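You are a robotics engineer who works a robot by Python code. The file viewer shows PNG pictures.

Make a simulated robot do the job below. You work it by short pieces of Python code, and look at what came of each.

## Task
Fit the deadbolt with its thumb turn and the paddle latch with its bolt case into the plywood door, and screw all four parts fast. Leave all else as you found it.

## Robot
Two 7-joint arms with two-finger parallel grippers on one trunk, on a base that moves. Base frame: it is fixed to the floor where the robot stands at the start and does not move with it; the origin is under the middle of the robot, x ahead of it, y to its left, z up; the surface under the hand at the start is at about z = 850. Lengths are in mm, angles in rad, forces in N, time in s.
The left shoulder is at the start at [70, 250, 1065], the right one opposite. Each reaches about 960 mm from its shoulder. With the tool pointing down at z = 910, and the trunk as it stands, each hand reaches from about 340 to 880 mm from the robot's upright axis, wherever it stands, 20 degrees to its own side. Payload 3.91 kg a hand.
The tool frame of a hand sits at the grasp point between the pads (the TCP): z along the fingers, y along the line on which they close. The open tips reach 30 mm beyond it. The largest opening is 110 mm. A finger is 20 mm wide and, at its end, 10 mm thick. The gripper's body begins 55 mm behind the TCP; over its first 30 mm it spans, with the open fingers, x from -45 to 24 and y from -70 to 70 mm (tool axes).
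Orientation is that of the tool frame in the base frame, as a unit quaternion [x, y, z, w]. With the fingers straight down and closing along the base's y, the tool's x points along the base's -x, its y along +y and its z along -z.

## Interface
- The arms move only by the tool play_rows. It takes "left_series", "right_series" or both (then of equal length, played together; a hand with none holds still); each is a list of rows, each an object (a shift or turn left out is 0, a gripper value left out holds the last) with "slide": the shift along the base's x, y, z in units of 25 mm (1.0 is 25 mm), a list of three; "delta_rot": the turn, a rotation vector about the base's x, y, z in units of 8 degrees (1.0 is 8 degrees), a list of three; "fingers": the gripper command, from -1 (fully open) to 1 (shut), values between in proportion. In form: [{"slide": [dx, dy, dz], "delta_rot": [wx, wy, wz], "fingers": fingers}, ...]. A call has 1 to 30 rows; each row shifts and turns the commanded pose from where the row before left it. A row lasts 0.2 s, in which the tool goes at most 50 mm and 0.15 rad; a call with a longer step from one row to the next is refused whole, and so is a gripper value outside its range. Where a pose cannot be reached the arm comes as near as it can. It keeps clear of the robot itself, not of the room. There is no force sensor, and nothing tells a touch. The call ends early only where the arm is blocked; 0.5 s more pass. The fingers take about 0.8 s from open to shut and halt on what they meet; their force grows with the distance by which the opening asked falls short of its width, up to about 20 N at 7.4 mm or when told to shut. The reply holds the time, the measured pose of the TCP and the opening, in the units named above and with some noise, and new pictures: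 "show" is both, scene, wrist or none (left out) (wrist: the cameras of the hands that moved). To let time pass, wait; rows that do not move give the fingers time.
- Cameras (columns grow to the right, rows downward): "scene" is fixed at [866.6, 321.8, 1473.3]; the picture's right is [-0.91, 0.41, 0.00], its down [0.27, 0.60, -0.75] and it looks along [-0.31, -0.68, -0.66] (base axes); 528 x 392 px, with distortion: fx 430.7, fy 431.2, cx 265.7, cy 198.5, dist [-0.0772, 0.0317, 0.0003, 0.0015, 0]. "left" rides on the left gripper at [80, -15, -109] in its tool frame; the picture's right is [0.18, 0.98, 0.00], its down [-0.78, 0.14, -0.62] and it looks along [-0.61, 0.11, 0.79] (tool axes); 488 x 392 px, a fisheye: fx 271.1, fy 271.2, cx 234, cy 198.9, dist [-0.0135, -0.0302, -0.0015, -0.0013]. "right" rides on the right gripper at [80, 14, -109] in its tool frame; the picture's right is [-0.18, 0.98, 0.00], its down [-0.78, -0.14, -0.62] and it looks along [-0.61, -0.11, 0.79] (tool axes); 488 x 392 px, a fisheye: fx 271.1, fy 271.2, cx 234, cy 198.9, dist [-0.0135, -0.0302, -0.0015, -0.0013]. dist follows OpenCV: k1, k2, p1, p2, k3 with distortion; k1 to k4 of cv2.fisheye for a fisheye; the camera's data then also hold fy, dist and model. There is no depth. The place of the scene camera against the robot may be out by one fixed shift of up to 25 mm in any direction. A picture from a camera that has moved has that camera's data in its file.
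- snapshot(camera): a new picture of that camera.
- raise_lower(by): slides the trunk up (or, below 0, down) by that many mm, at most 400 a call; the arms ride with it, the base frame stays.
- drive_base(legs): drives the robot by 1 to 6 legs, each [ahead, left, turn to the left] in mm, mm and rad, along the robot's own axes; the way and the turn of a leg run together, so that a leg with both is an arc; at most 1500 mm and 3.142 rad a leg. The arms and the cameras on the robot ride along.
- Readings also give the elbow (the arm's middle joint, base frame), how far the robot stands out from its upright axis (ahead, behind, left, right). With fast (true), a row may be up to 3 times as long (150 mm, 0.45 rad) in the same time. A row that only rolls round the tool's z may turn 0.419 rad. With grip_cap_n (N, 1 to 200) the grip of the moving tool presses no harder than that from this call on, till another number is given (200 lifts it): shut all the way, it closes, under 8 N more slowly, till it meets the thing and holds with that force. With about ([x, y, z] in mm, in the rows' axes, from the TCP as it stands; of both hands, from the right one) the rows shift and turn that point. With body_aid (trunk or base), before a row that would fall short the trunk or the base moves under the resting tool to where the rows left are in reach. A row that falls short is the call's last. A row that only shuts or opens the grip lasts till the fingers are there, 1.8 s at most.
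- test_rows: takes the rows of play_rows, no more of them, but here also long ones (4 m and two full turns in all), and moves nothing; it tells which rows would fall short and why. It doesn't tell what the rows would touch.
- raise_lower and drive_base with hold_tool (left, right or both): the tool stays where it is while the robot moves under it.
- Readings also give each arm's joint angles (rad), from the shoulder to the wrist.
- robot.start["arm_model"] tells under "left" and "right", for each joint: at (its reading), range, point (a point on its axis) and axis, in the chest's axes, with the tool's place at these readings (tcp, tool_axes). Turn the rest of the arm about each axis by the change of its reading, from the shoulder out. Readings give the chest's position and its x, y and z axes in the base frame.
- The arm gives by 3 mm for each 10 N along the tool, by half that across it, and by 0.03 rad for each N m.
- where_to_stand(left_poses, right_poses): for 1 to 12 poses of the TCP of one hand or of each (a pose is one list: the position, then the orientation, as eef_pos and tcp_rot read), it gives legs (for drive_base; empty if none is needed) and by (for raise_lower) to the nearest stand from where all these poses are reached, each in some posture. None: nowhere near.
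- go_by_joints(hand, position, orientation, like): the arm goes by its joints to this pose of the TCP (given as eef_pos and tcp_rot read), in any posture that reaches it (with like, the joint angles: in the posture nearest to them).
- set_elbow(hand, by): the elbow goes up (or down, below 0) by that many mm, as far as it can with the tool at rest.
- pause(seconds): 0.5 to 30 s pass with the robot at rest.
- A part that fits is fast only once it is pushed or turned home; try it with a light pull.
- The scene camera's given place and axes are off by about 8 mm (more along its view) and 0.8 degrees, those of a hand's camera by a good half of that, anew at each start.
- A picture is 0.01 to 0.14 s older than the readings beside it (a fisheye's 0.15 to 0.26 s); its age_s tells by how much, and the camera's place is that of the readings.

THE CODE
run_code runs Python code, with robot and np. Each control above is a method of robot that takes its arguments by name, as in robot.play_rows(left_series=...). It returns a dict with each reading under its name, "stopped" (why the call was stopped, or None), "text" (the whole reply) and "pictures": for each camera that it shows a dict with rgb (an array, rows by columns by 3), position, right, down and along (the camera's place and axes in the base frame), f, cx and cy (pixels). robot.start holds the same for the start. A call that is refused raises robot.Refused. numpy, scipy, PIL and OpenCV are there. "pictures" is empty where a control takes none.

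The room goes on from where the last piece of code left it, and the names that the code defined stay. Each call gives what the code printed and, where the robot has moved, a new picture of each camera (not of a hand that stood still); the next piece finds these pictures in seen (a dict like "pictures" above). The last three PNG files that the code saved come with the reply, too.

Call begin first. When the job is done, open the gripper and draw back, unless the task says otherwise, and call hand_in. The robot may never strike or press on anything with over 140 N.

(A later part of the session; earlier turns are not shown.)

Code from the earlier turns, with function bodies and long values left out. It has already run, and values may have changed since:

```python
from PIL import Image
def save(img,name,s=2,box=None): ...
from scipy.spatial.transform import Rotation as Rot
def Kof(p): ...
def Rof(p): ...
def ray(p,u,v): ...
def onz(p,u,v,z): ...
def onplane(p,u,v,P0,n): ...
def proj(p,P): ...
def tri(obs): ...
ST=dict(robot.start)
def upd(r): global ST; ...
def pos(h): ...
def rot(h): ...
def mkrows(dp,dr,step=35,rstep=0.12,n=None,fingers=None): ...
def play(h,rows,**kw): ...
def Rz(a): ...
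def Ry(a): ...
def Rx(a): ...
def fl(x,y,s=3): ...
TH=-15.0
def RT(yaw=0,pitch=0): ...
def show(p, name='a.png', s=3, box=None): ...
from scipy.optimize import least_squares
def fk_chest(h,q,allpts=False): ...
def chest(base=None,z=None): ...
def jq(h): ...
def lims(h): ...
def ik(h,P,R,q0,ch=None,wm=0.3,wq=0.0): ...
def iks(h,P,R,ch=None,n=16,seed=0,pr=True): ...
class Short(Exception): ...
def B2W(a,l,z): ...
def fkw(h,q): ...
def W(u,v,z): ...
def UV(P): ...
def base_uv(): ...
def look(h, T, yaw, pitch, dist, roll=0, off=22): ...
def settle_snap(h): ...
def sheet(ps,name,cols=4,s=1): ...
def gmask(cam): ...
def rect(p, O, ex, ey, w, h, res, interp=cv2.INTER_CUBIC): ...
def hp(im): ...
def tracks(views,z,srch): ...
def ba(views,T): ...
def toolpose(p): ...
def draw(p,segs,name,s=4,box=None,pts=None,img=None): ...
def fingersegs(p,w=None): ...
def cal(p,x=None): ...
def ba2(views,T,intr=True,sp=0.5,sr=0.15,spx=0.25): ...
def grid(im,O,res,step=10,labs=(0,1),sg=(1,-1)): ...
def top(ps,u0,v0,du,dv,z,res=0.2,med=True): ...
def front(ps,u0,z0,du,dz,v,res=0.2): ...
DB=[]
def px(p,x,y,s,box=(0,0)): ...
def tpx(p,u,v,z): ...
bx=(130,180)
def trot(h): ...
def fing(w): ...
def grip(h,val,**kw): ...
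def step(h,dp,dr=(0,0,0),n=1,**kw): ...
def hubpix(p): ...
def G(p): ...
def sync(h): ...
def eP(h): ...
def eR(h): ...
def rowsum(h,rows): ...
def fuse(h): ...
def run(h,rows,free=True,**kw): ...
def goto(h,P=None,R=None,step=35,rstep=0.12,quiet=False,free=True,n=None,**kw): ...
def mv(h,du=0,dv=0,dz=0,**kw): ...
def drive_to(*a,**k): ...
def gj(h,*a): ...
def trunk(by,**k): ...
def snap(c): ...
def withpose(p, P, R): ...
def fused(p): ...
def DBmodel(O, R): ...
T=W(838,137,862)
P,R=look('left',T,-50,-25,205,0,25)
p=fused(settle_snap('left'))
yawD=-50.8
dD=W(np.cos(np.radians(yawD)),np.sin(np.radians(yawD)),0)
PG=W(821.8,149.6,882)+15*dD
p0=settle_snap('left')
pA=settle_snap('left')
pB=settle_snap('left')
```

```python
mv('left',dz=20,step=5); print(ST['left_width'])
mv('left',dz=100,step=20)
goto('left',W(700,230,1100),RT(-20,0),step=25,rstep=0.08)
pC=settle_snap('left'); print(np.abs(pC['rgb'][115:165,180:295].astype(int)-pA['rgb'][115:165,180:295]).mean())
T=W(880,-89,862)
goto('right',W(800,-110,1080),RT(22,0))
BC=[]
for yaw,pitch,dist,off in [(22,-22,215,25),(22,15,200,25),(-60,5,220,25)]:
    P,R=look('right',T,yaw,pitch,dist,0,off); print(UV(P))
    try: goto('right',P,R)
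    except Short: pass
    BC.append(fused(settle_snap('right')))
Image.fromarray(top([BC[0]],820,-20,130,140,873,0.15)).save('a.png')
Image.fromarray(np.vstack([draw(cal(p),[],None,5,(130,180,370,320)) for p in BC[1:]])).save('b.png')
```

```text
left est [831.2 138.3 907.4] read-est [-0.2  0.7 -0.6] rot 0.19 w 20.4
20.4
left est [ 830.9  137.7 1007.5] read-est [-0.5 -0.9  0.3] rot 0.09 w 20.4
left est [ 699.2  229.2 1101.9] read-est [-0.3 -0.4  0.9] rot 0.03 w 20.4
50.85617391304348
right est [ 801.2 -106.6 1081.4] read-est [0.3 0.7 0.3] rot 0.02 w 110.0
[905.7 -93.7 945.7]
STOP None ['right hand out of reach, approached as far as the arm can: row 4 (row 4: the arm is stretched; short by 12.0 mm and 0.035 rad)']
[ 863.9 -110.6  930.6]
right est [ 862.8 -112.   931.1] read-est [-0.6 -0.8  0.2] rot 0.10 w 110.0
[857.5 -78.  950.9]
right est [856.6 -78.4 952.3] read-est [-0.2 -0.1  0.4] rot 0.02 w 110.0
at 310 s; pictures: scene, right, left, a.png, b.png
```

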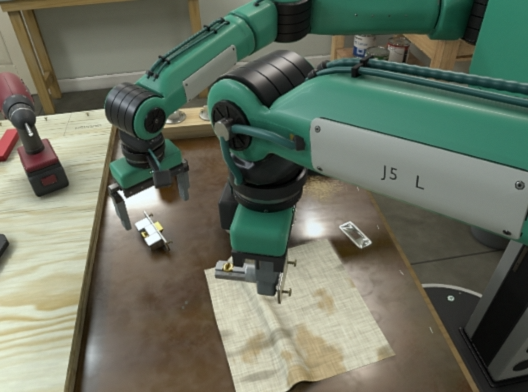

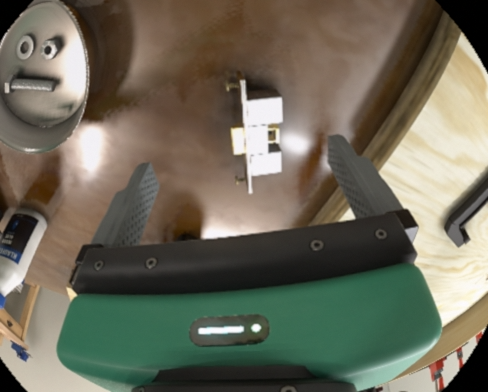

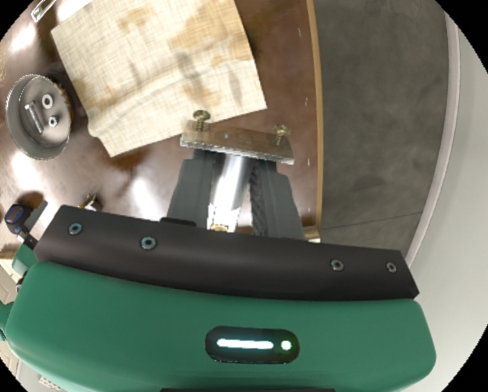

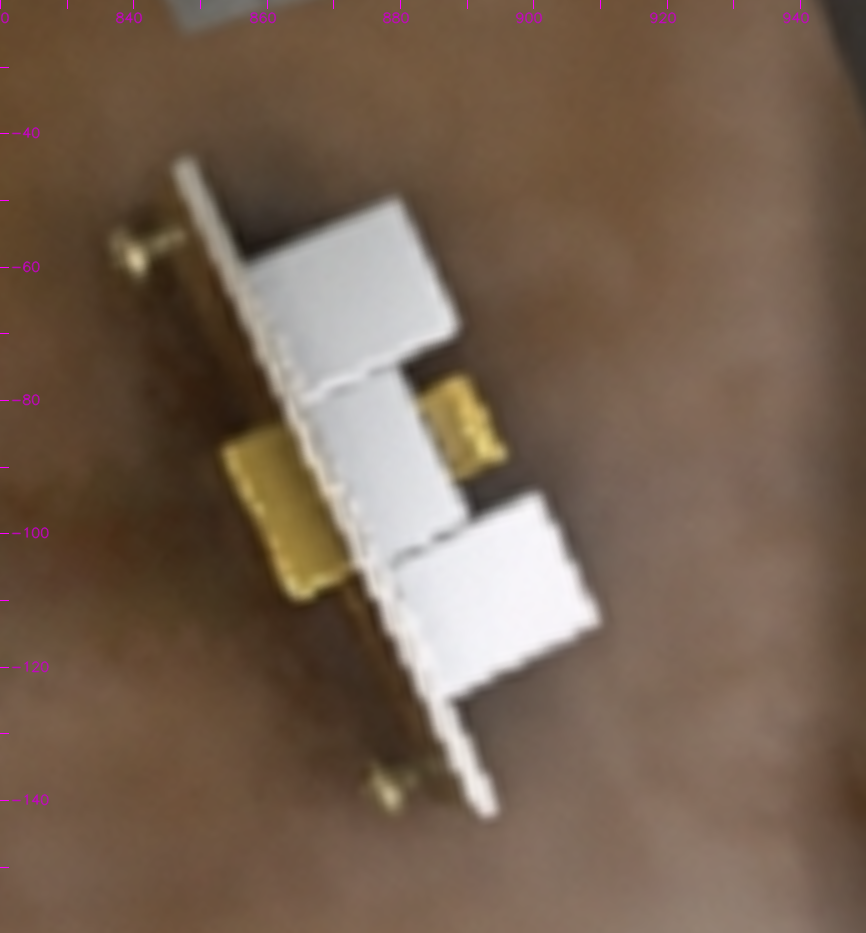

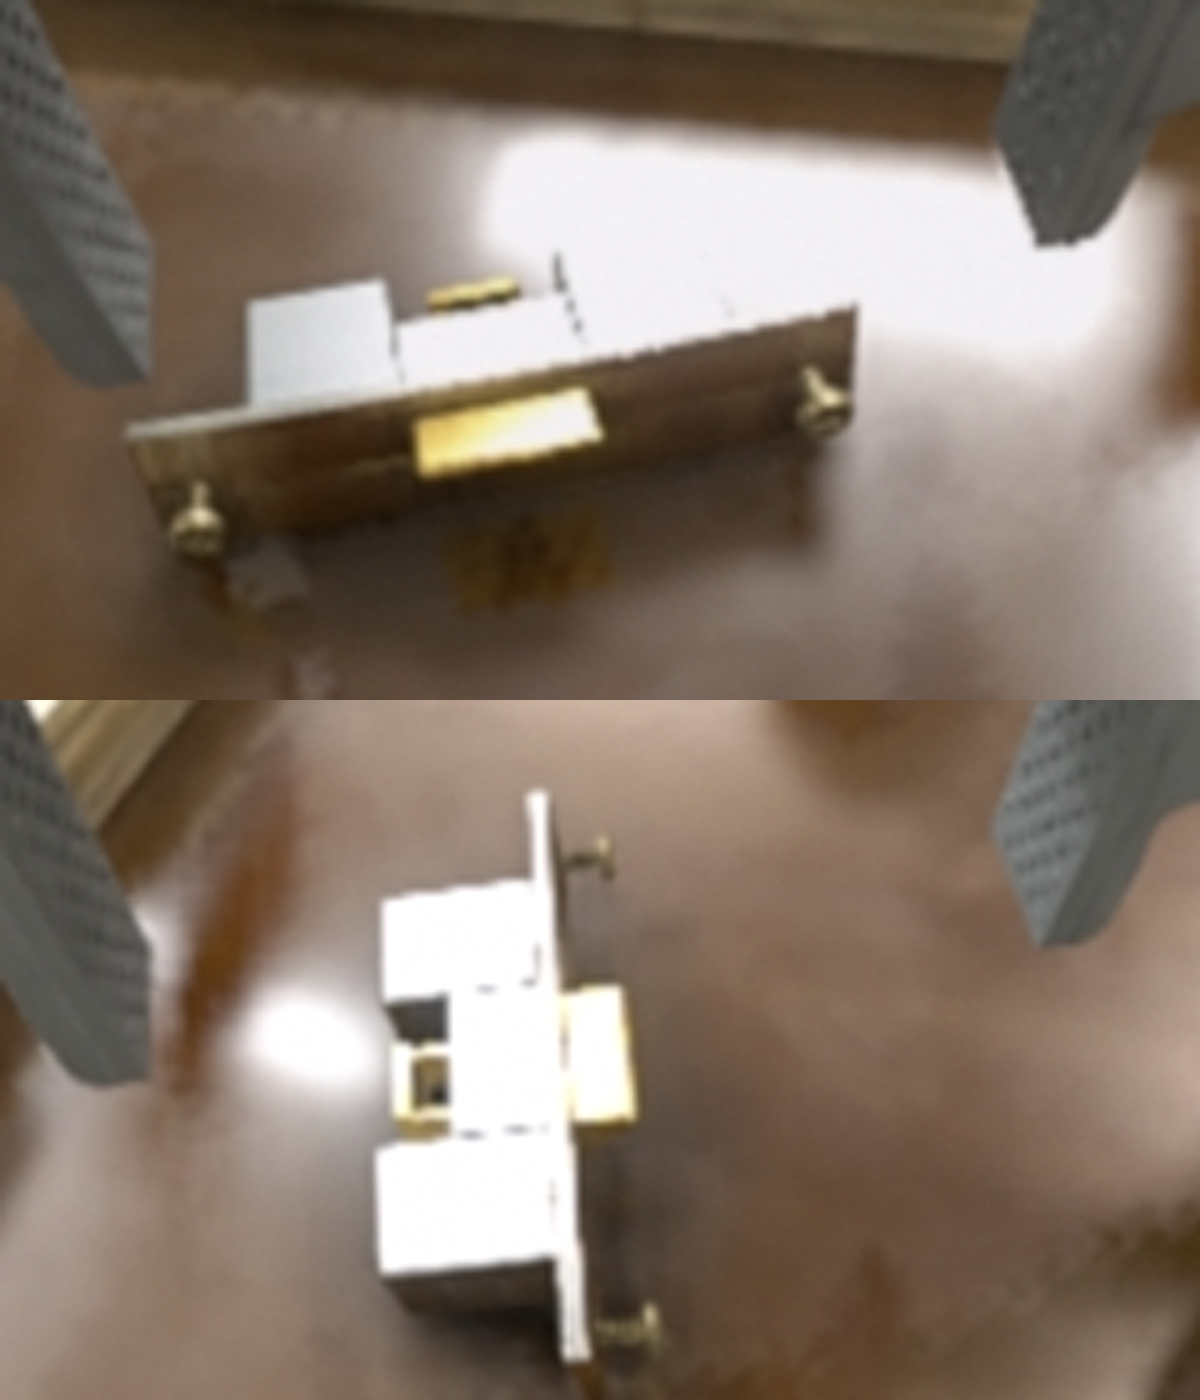

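```python
tp0=lambda x,y: tpx(BC[0],820+x*.15,-20-y*.15,873)
BCp={}
for n,o in dict(
  plA=[tp0(184,158),px(BC[1],127,432,5,bx),px(BC[2],577,658,5,bx)],
  plB=[tp0(488,815),px(BC[1],857,303,5,bx),px(BC[2],538,90,5,bx)],
  bodyA=[tp0(398,198),px(BC[1],248,300,5,bx),px(BC[2],378,574,5,bx)],
  bodyB=[tp0(600,622),px(BC[2],383,201,5,bx)],
  latA=[tp0(222,450),px(BC[1],419,478,5,bx),px(BC[2],635,420,5,bx)],
  latB=[tp0(296,602),px(BC[1],604,440,5,bx),px(BC[2],622,286,5,bx)],
  latrootA=[tp0(280,425),px(BC[1],414,424,5,bx)],
  loopA=[tp0(466,375),px(BC[1],428,292,5,bx),px(BC[2],394,420,5,bx)],
  sA=[tp0(130,252),px(BC[1],197,535,5,bx),px(BC[2],652,625,5,bx)],
  sB=[tp0(386,788),px(BC[1],825,410,5,bx),px(BC[2],605,158,5,bx)]).items():
    X,e=tri(o); BCp[n]=X; print(n,UV(X),e)
d=UV(BCp['plA']-BCp['plB']); yawB=np.degrees(np.arctan2(d[1],d[0]))-90; print(yawB,np.linalg.norm(d))
OB=(BCp['plA']+BCp['plB'])/2; RB=Rz(TH+yawB)
for n,X in BCp.items(): print(n,RB.inv().apply(X-OB))
P,R=look('right',OB+[0,0,-12],-60,35,230,0,25); print(UV(P))
goto('right',P,R); p=fused(settle_snap('right')); BC.append(p)
draw(cal(p),[],'a.png',8,(170,190,330,300));
```

```text
plA [847.4 -44.8 876.2] [[-0.3, -0.1], [0.3, 0.0], [0.1, -0.1]]
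plB [ 892.7 -142.   875.3] [[-0.1, 0.1], [-0.1, 0.3], [-0.3, -0.3]]
bodyA [880.7 -48.6 869.7] [[0.3, 0.4], [0.0, -0.4], [-0.3, 0.4]]
bodyB [ 911.7 -113.4  868.4] [[0.0, 0.1], [-0.2, -0.0]]
latA [853.8 -86.9 870.6] [[0.4, 0.4], [-0.4, -0.1], [-0.4, 0.1]]
latB [ 864.8 -110.1  870.9] [[0.3, 0.2], [-0.1, -0.3], [-0.0, 0.3]]
latrootA [862.1 -83.5 871.6] [[0.2, -0.0], [-0.2, 0.0]]
loopA [891.5 -75.2 866.2] [[0.3, -0.0], [-0.1, -0.3], [0.2, 0.4]]
sA [840.  -56.6 865.6] [[-0.3, 0.1], [0.0, 0.3], [-0.4, -0.4]]
sB [ 879.2 -139.2  865.5] [[0.1, -0.1], [0.1, -0.4], [0.3, 0.4]]
25.021160694641083 107.22220429814318
plA [ 0.  53.6  0.4]
plB [  0.  -53.6  -0.4]
bodyA [28.6 36.1 -6.1]
bodyB [ 29.2 -35.8  -7.4]
latA [-12.   12.8  -5.1]
latB [-11.8 -12.9  -4.8]
latrootA [-3.  12.3 -4.1]
loopA [27.1  7.4 -9.5]
sA [-11.7  46.1 -10.1]
sB [-11.1 -45.3 -10.2]
[822.4 -38.8 935.3]
right est [822.4 -38.7 934.8] read-est [-0.   0.  -0.4] rot 0.14 w 110.0
at 312 s; pictures: scene, right, a.png
```

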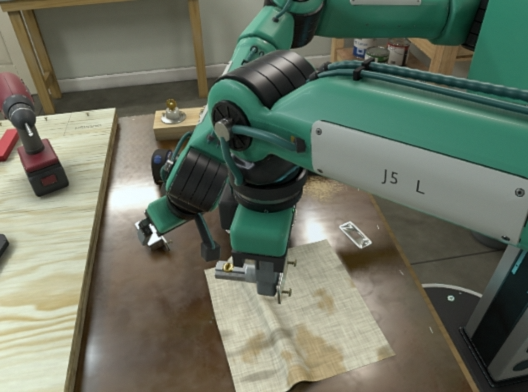

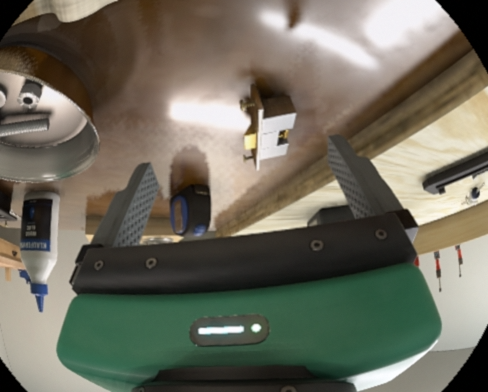

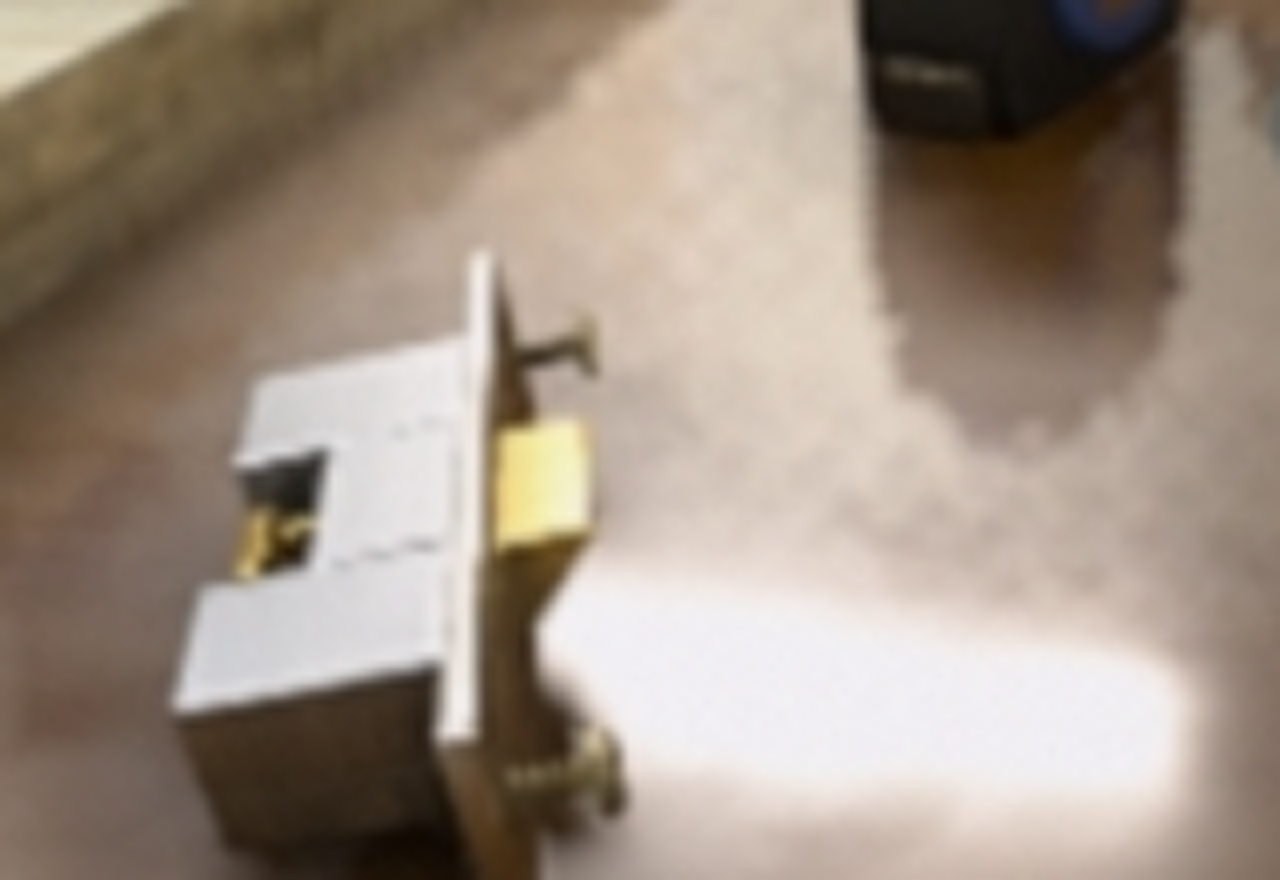

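```python
RG=RT(yawB,-6.6)
Cf=OB+RB.apply([-3.0,0,-12.6])
PG=Cf+RG.apply([10.9,0,-19.1])
goto('right',PG+[0,0,70],RT(-20,0))
goto('right',PG+RG.apply([4,0,-45]),RG)
grip('right',fing(42))
goto('right',PG+RG.apply([3,0,-12]),RG,step=10)
p=fused(settle_snap('right'))
def BCmodel(O,R):
    # origin: centre of plate's back face; x insertion, y along plate, z up
    b=lambda x,y,z:[[x,-y,-z],[x,y,-z],[x,y,z],[x,-y,z],[x,-y,-z]]
    t=np.linspace(0,2*np.pi,17)
    S=[b(0,53.6,12.5),b(-3,53.6,12.5),[[0,36,9.5],[26.5,36,9.5],[26.5,-36,9.5],[0,-36,9.5]],[[-3,12.6,6],[-13,12.6,6],[-13,-12.6,6],[-3,-12.6,6]]]+[np.c_[0*t-12.5,s*45.7+4*np.cos(t),4*np.sin(t)] for s in(1,-1)]
    return [O+R.apply(np.array(s,float)) for s in S]
RBt=RB*Ry(6.6); OBb=Cf+RBt.apply([3,0,0])
draw(cal(p),BCmodel(OBb,RBt)+[(s,(0,255,255)) for s in fingersegs(p)],'a.png',6,(130,160,360,300));
```

```text
right est [858.1 -98.6 952.8] read-est [-0.6 -0.1 -0.3] rot 0.09 w 110.0
right est [861.7 -97.3 929.5] read-est [0.6 0.3 0.5] rot 0.05 w 110.0
right width 41.7
right est [858.4 -98.9 895. ] read-est [ 0.5  0.1 -0.8] rot 0.36 w 41.7
at 319 s; pictures: scene, right, a.png
```

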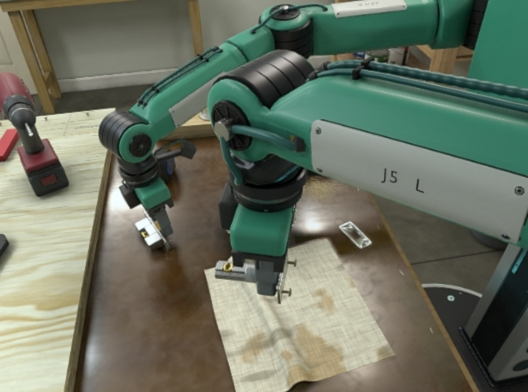

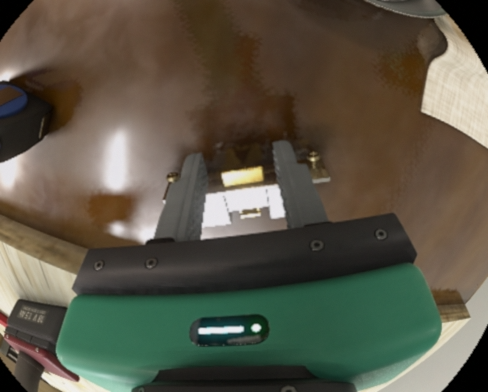

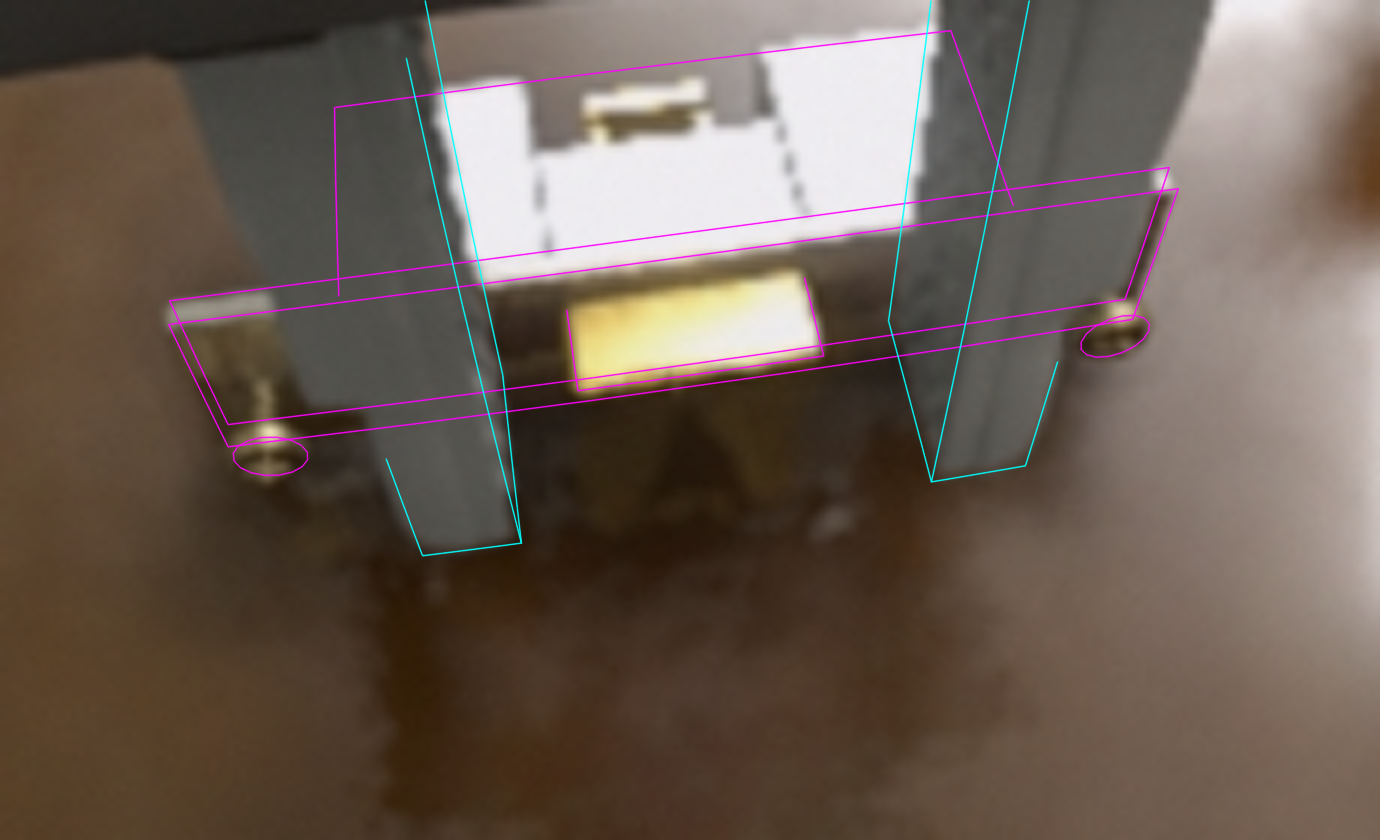

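```python
goto('right',PG+RG.apply([3,0,0]),RG,step=5)
goto('right',PG+RG.apply([-1.2,0,0]),RG,step=2)
p0=settle_snap('right')
grip('right',1)
pA=settle_snap('right'); BCgrip=(eP('right'),eR('right'))
mv('right',dz=6,step=2)
pB=settle_snap('right'); print(ST['right_width'])
Image.fromarray(np.vstack([draw(cal(p),[],None,6,(130,160,360,250)) for p in (p0,pA,pB)])).save('a.png')
```

```text
right est [ 857.1 -100.1  883.6] read-est [ 0.6 -1.2 -0.3] rot 0.09 w 41.7
right est [860.5 -97.9 883.1] read-est [-0.3 -0.1 -0.3] rot 0.10 w 41.7
right width 25.5
right est [860.8 -97.7 889. ] read-est [ 1.   0.4 -0.4] rot 0.09 w 25.5
25.5
at 324 s; pictures: scene, right, a.png
```

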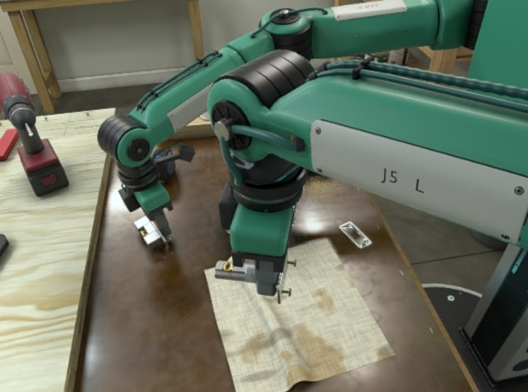

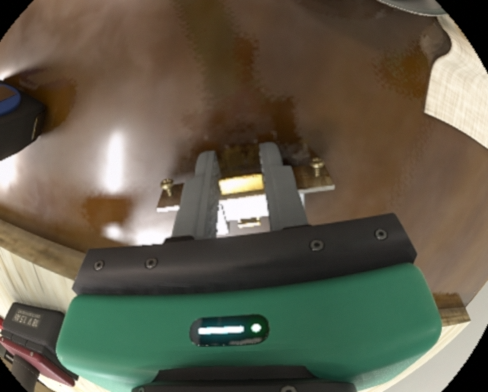

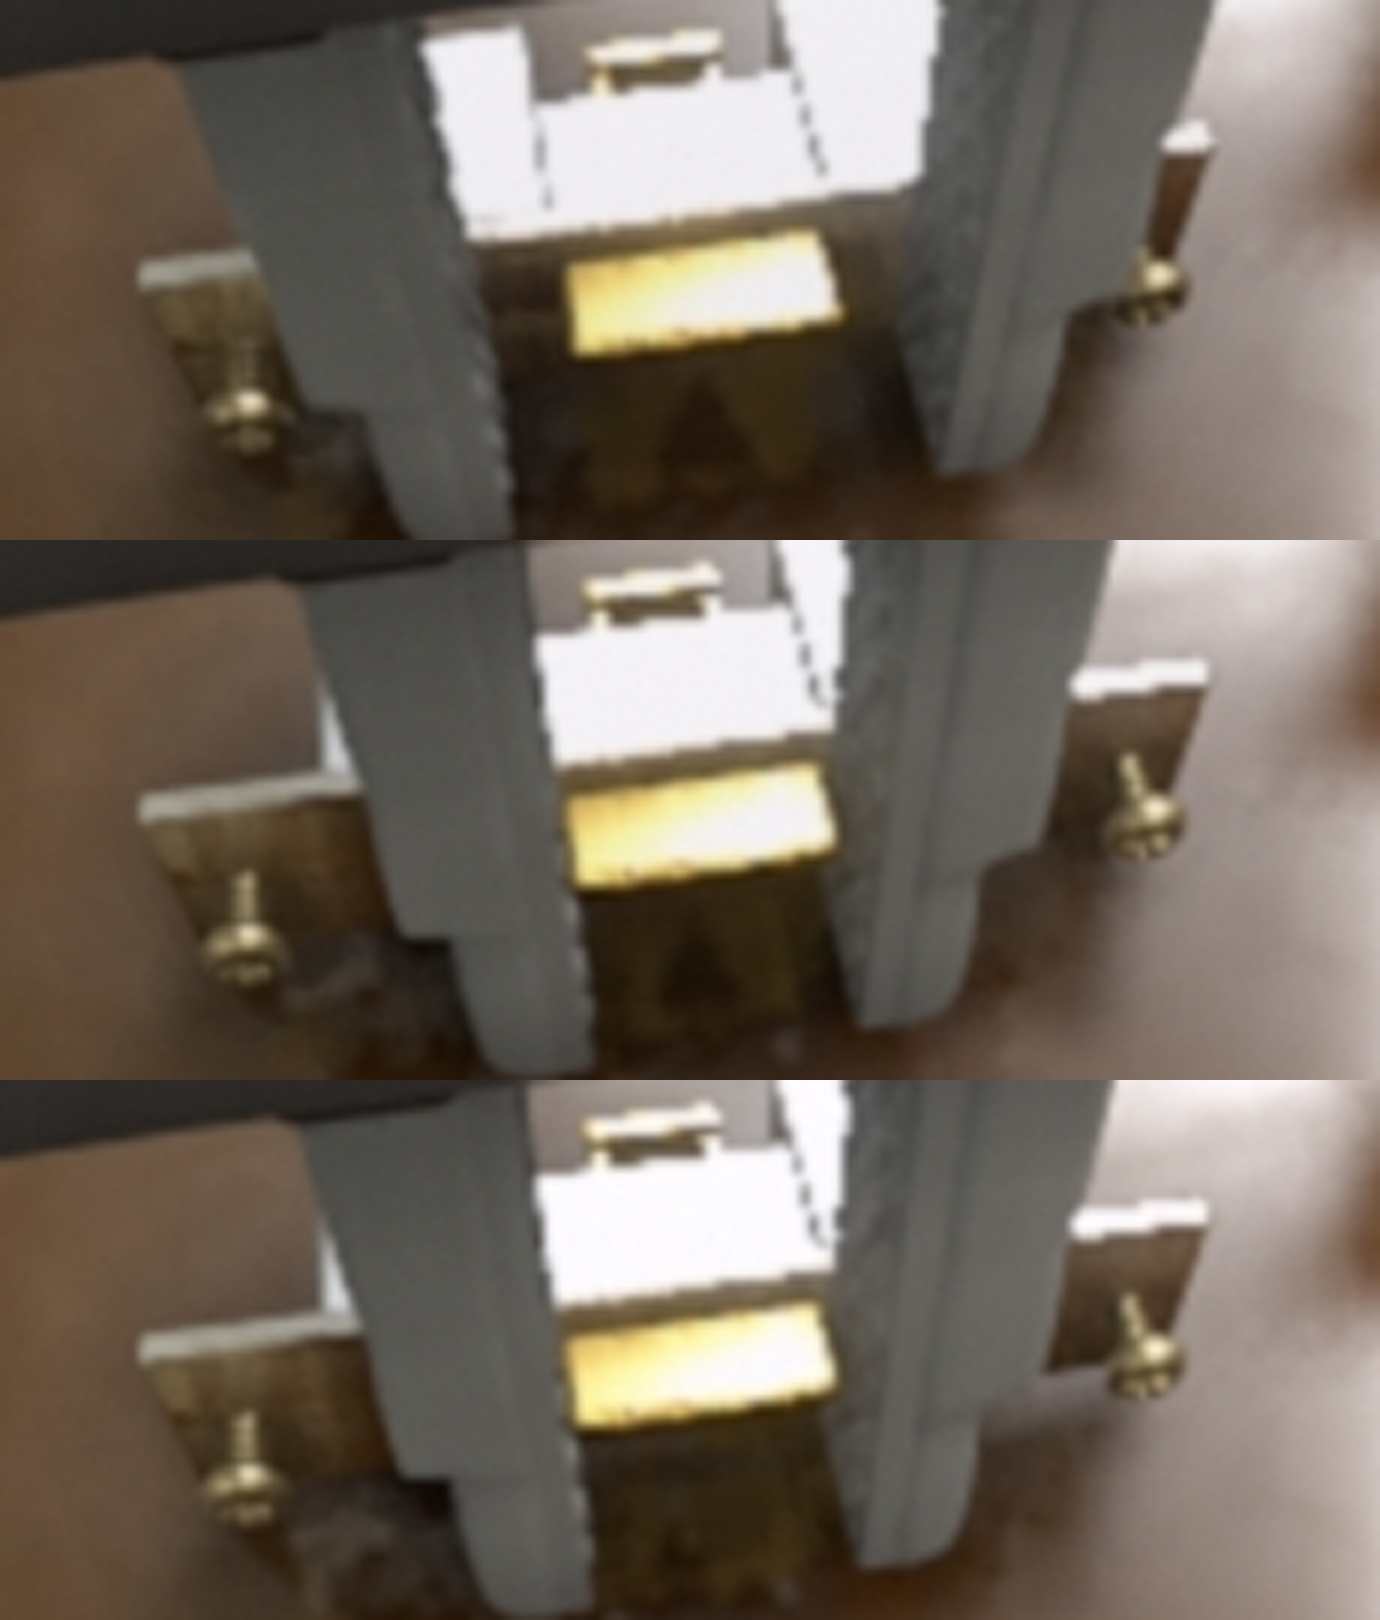

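```python
mv('right',dz=8,step=4)
upd(robot.pause(seconds=15))
mv('right',du=-40,dv=-10,dz=10,step=40); mv('right',du=30,dv=10,dz=-8,step=40)
pC=settle_snap('right'); print(ST['right_width']); pL=snap('left')
Image.fromarray(np.vstack([draw(cal(p),[],None,6,(130,160,360,250)) for p in (pB,pC)]+[draw(cal(pL),[],None,6,(130,160,360,290))])).save('a.png')
```

```text
right est [860.5 -97.9 896.9] read-est [-1.  -0.6 -0.4] rot 0.13 w 25.5
right est [ 820.4 -108.3  906.9] read-est [-0.4 -1.5 -0.2] rot 0.22 w 25.5
right est [850.5 -98.4 898.4] read-est [ 0.2 -0.3 -1.5] rot 0.08 w 25.5
25.5
at 342 s; pictures: scene, right, a.png
```

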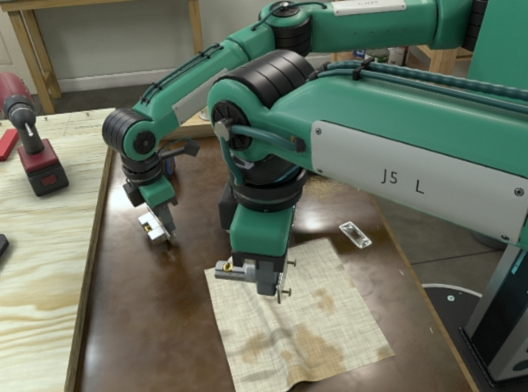

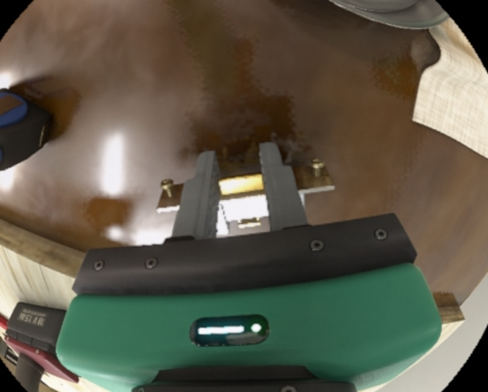

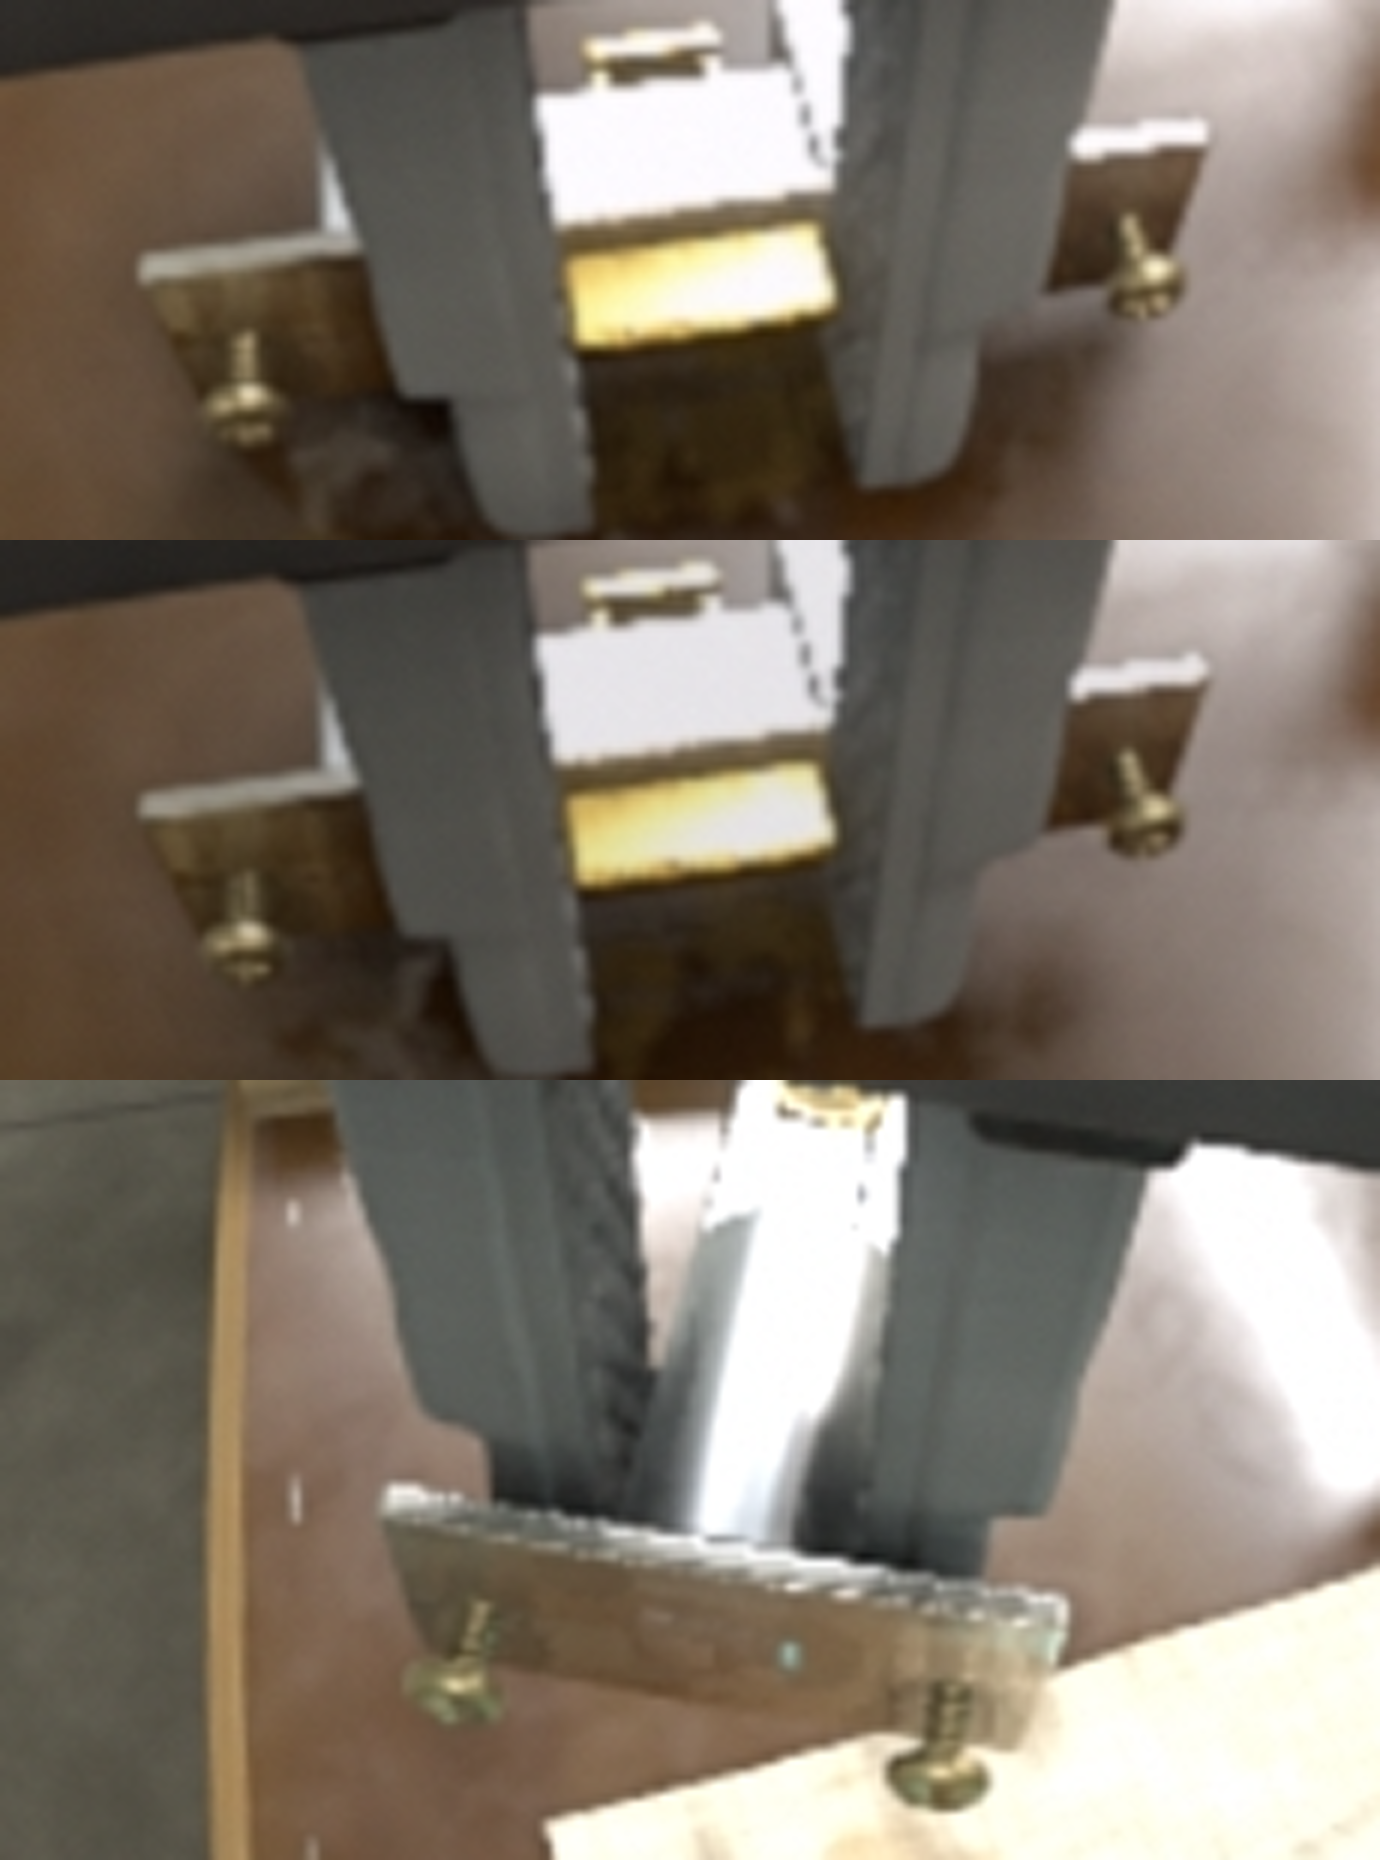

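```python
goto('right',W(760,-150,1060),RT(25,0),step=25)
goto('left',W(720,130,1030),RT(0,0),step=25)
T=eP('left')+eR('left').apply([-20,0,20])
P,R=look('right',T,90,58,270,0,10); print(UV(P))
goto('right',P+W(0,-30,0),R,step=25,rstep=0.1); goto('right',P,R,step=15)
pS=fused(settle_snap('right')); pL=fused(snap('left'))
# deadbolt in the left tool frame: first guess
RDB=Rot.from_matrix(np.array([[-1,0,0],[0,1,0],[0,0,-1]]).T)
ODB=np.array([13.5,0,19.7])
def inhand(h,O,R): return eP(h)+eR(h).apply(O),eR(h)*R
def DBmodel(O,R):
    b=lambda x,y,z:[[x,-y,-z],[x,y,-z],[x,y,z],[x,-y,z],[x,-y,-z]]
    t=np.linspace(0,2*np.pi,17)
    S=[b(0,28.5,12),b(-3,28.5,12)]+[np.c_[0*t-12,s*20.8+4*np.cos(t),4*np.sin(t)] for s in(1,-1)]+[np.c_[60+6*np.cos(t),6*np.sin(t),0*t+7]]+[np.c_[0*t+38,10.5*np.cos(t),10.5*np.sin(t)],b(73,9,5),[[0,0,0],[80,0,0]]]
    return [O+R.apply(np.array(s,float)) for s in S]
uv=np.array([487,391])-proj(cal(pS),T); print(uv)
b=(int(uv[0])-80,int(uv[1])-55,int(uv[0])+80,int(uv[1])+45)
Image.fromarray(np.vstack([draw(cal(pS),[],None,8,b),draw(cal(pS),DBmodel(*inhand('left',ODB,RDB)),None,8,b)])).save('a.png')
```

```text
right est [ 759.7 -149.5 1059.6] read-est [-0.1  0.3 -0.2] rot 0.08 w 25.5
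left est [ 719.4  130.  1028.8] read-est [-0.4  0.  -0.8] rot 0.07 w 20.4
[ 753.4   14.5 1120. ]
right est [ 752.4  -16.5 1119. ] read-est [-0.2 -0.2 -0.2] rot 0.02 w 25.5
right est [ 753.7   15.2 1121.1] read-est [0.4 0.8 1.3] rot 0.16 w 25.5
[240.5 325. ]
at 351 s; pictures: scene, right, left, a.png
```

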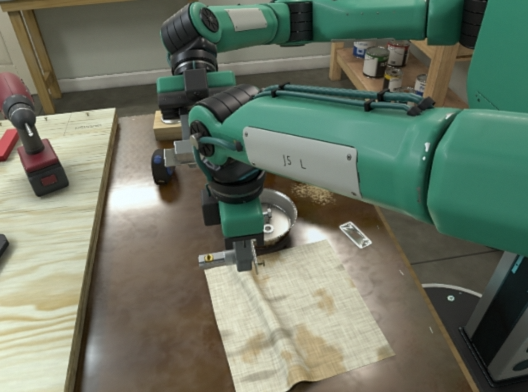

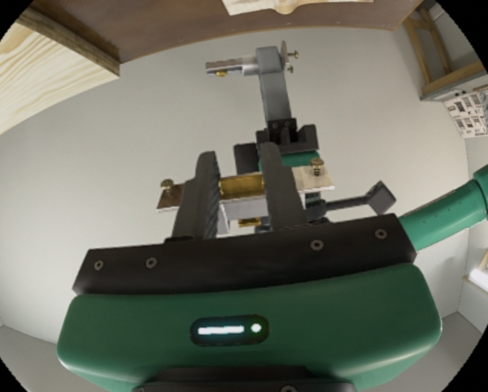

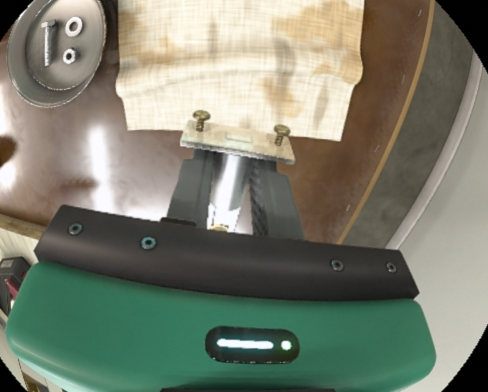

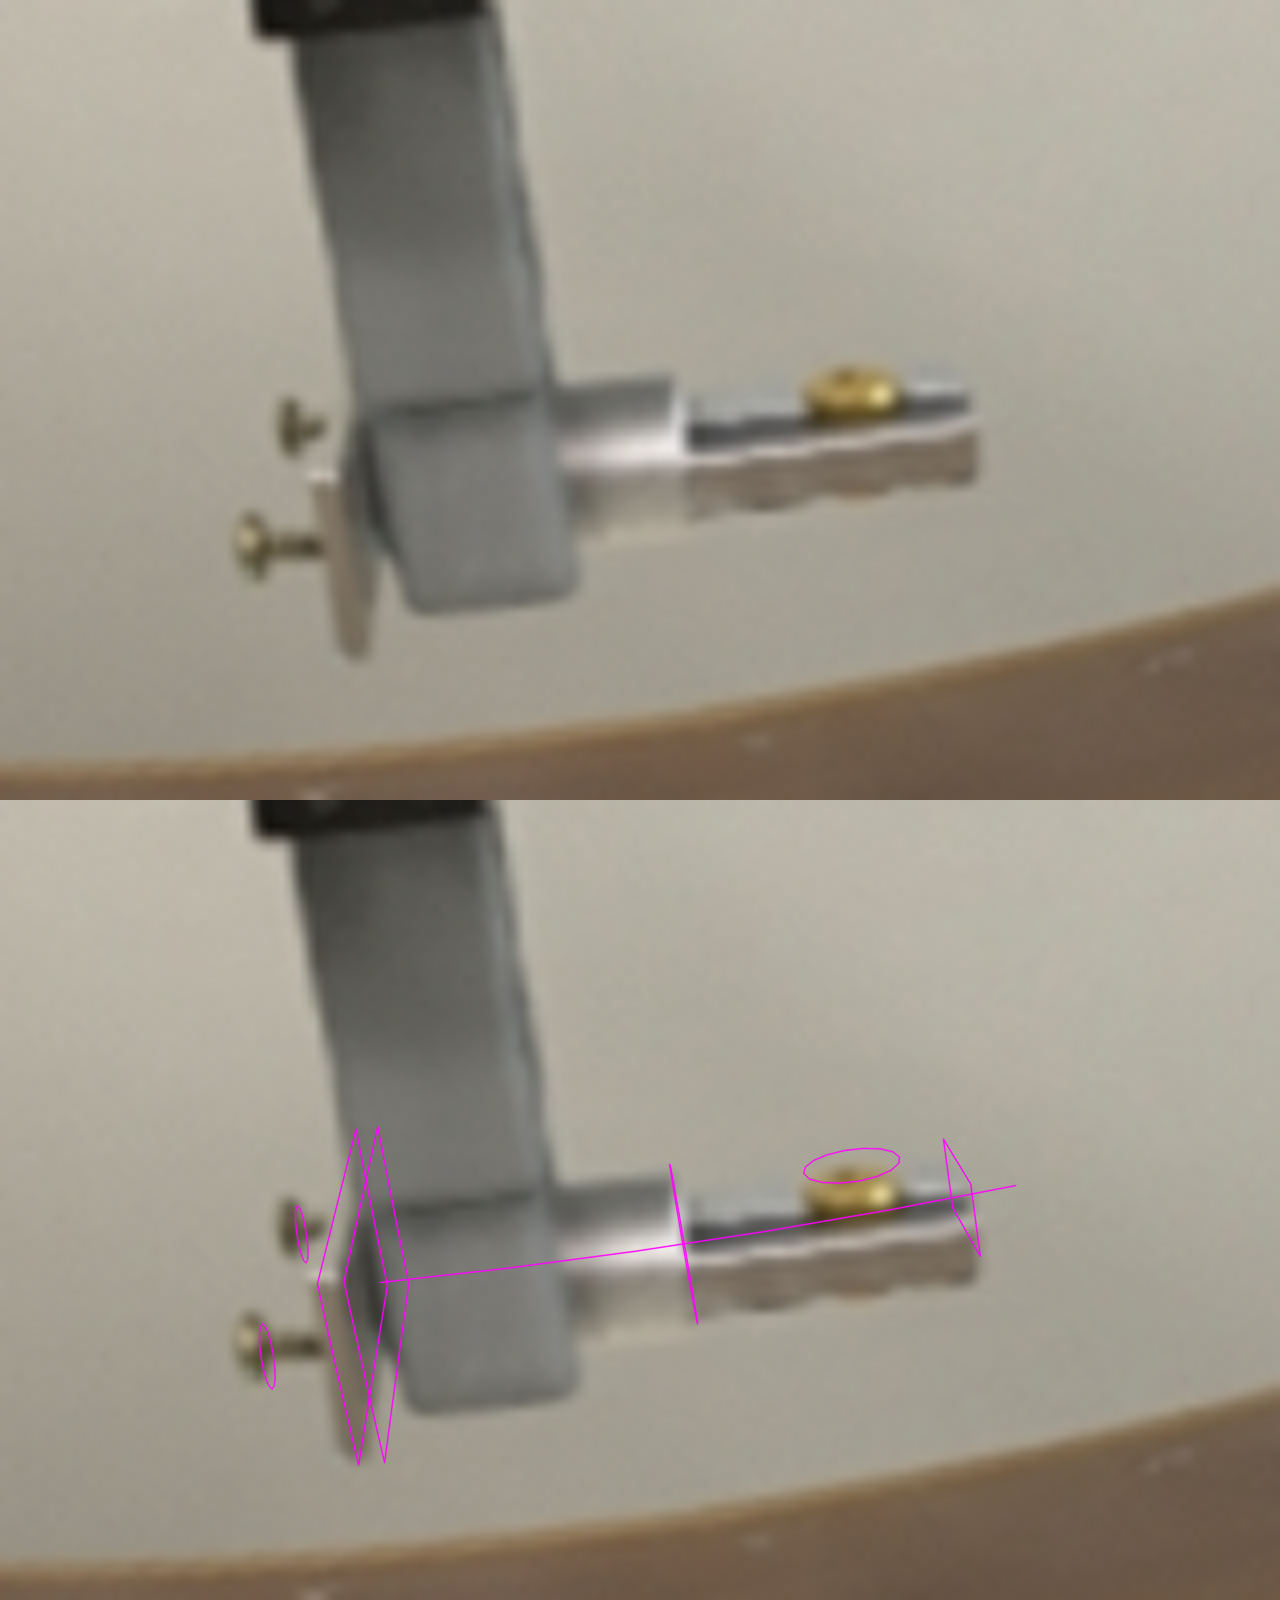

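```python
def fitpose(obs,O0,R0,Ph,Rh,wp=0.02,wr=0.02):
    # obs: list of (model point,(pic,u,v)); pose in the frame (Ph,Rh)
    def f(x):
        O=O0+x[:3]; R=Rot.from_rotvec(np.radians(x[3:]))*R0
        return np.concatenate([proj(p,Ph+Rh.apply(O+R.apply(m)))-[u,v] for m,(p,u,v) in obs]+[wp*x[:3],wr*x[3:]])
    s=least_squares(f,np.zeros(6)); print('shift',s.x[:3],'turn',s.x[3:],'res',s.fun[:-6])
    return O0+s.x[:3],Rot.from_rotvec(np.radians(s.x[3:]))*R0
pLh=withpose(pL,eP('left'),eR('left')); pLh['rgb']=pL['rgb']
b2=(130,160)
obs=[([-1.5,28.5,12],px(pLh,384,1502-1080,6,b2)),([-1.5,-28.5,12],px(pLh,1066,1612-1080,6,b2)),
     ([-12.3,20.8,0],px(pLh,452,1690-1080,6,b2)),([-12.3,-20.8,0],px(pLh,937,1781-1080,6,b2)),
     ([60,0,7],px(pS,852,383,8,b[:2])),([-1.5,-28.5,12],px(pS,322,475,8,b[:2])),([-1.5,-28.5,-12],px(pS,355,660,8,b[:2])),
     ([-12.3,-20.8,0],px(pS,252,545,8,b[:2])),([-12.3,20.8,0],px(pS,290,427,8,b[:2])),([38,0,0],px(pS,684,457,8,b[:2]))]
ODB,RDB=fitpose(obs,ODB,RDB,eP('left'),eR('left')); print(ODB)
Image.fromarray(np.vstack([draw(cal(pS),DBmodel(*inhand('left',ODB,RDB)),None,8,b),draw(cal(pLh),DBmodel(*inhand('left',ODB,RDB)),None,8,(170,160,330,290))])).save('a.png')
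goto('right',eP('right')+W(0,-100,0),step=25)
goto('right',W(720,-130,1030),RT(0,0),step=25,rstep=0.1)
T=eP('right')+eR('right').apply([-20,0,20])
P,R=look('left',T,-90,58,290,0,10); print(UV(P))
goto('left',P+W(0,30,0),R,step=25,rstep=0.1); goto('left',P,R,step=15)
pS2=fused(settle_snap('left')); pR=fused(snap('right'))
RBC=Rot.from_matrix(np.array([[-1,0,0],[0,1,0],[0,0,-1]]).T); OBC=np.array([-13.0,0,19.1])
uv=np.array([487,391])-proj(cal(pS2),T); print(uv)
b3=(int(uv[0])-70,int(uv[1])-45,int(uv[0])+70,int(uv[1])+45)
Image.fromarray(np.vstack([draw(cal(pS2),[],None,8,b3),draw(cal(pS2),BCmodel(*inhand('right',OBC,RBC)),None,8,b3)])).save('b.png')
```

```text
shift [ 0.4  0.4 -0.6] turn [0.9 3.2 0.6] res [ 0.5  0.5 -0.3 -0.7 -0.  -0.8 -0.3 -0.5 -0.2 -0.3 -0.8  0.5 -0.3  0.6 -0.7  0.3 -0.9  0.   0.3  0.2]
[13.9  0.4 19.1]
right est [ 753.9  -84.7 1120.7] read-est [ 0.2  0.1 -0.4] rot 0.04 w 25.5
right est [ 719.7 -129.9 1030.4] read-est [-0.1  0.   0.1] rot 0.03 w 25.5
[ 754.8    4.2 1129.2]
left est [ 756.1   34.6 1129.8] read-est [0.2 0.1 0.1] rot 0.01 w 20.4
left est [ 755.1    4.5 1128.5] read-est [ 0.4  0.4 -0.8] rot 0.23 w 20.4
[264.5 327.2]
at 363 s; pictures: scene, right, left, a.png, b.png
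```

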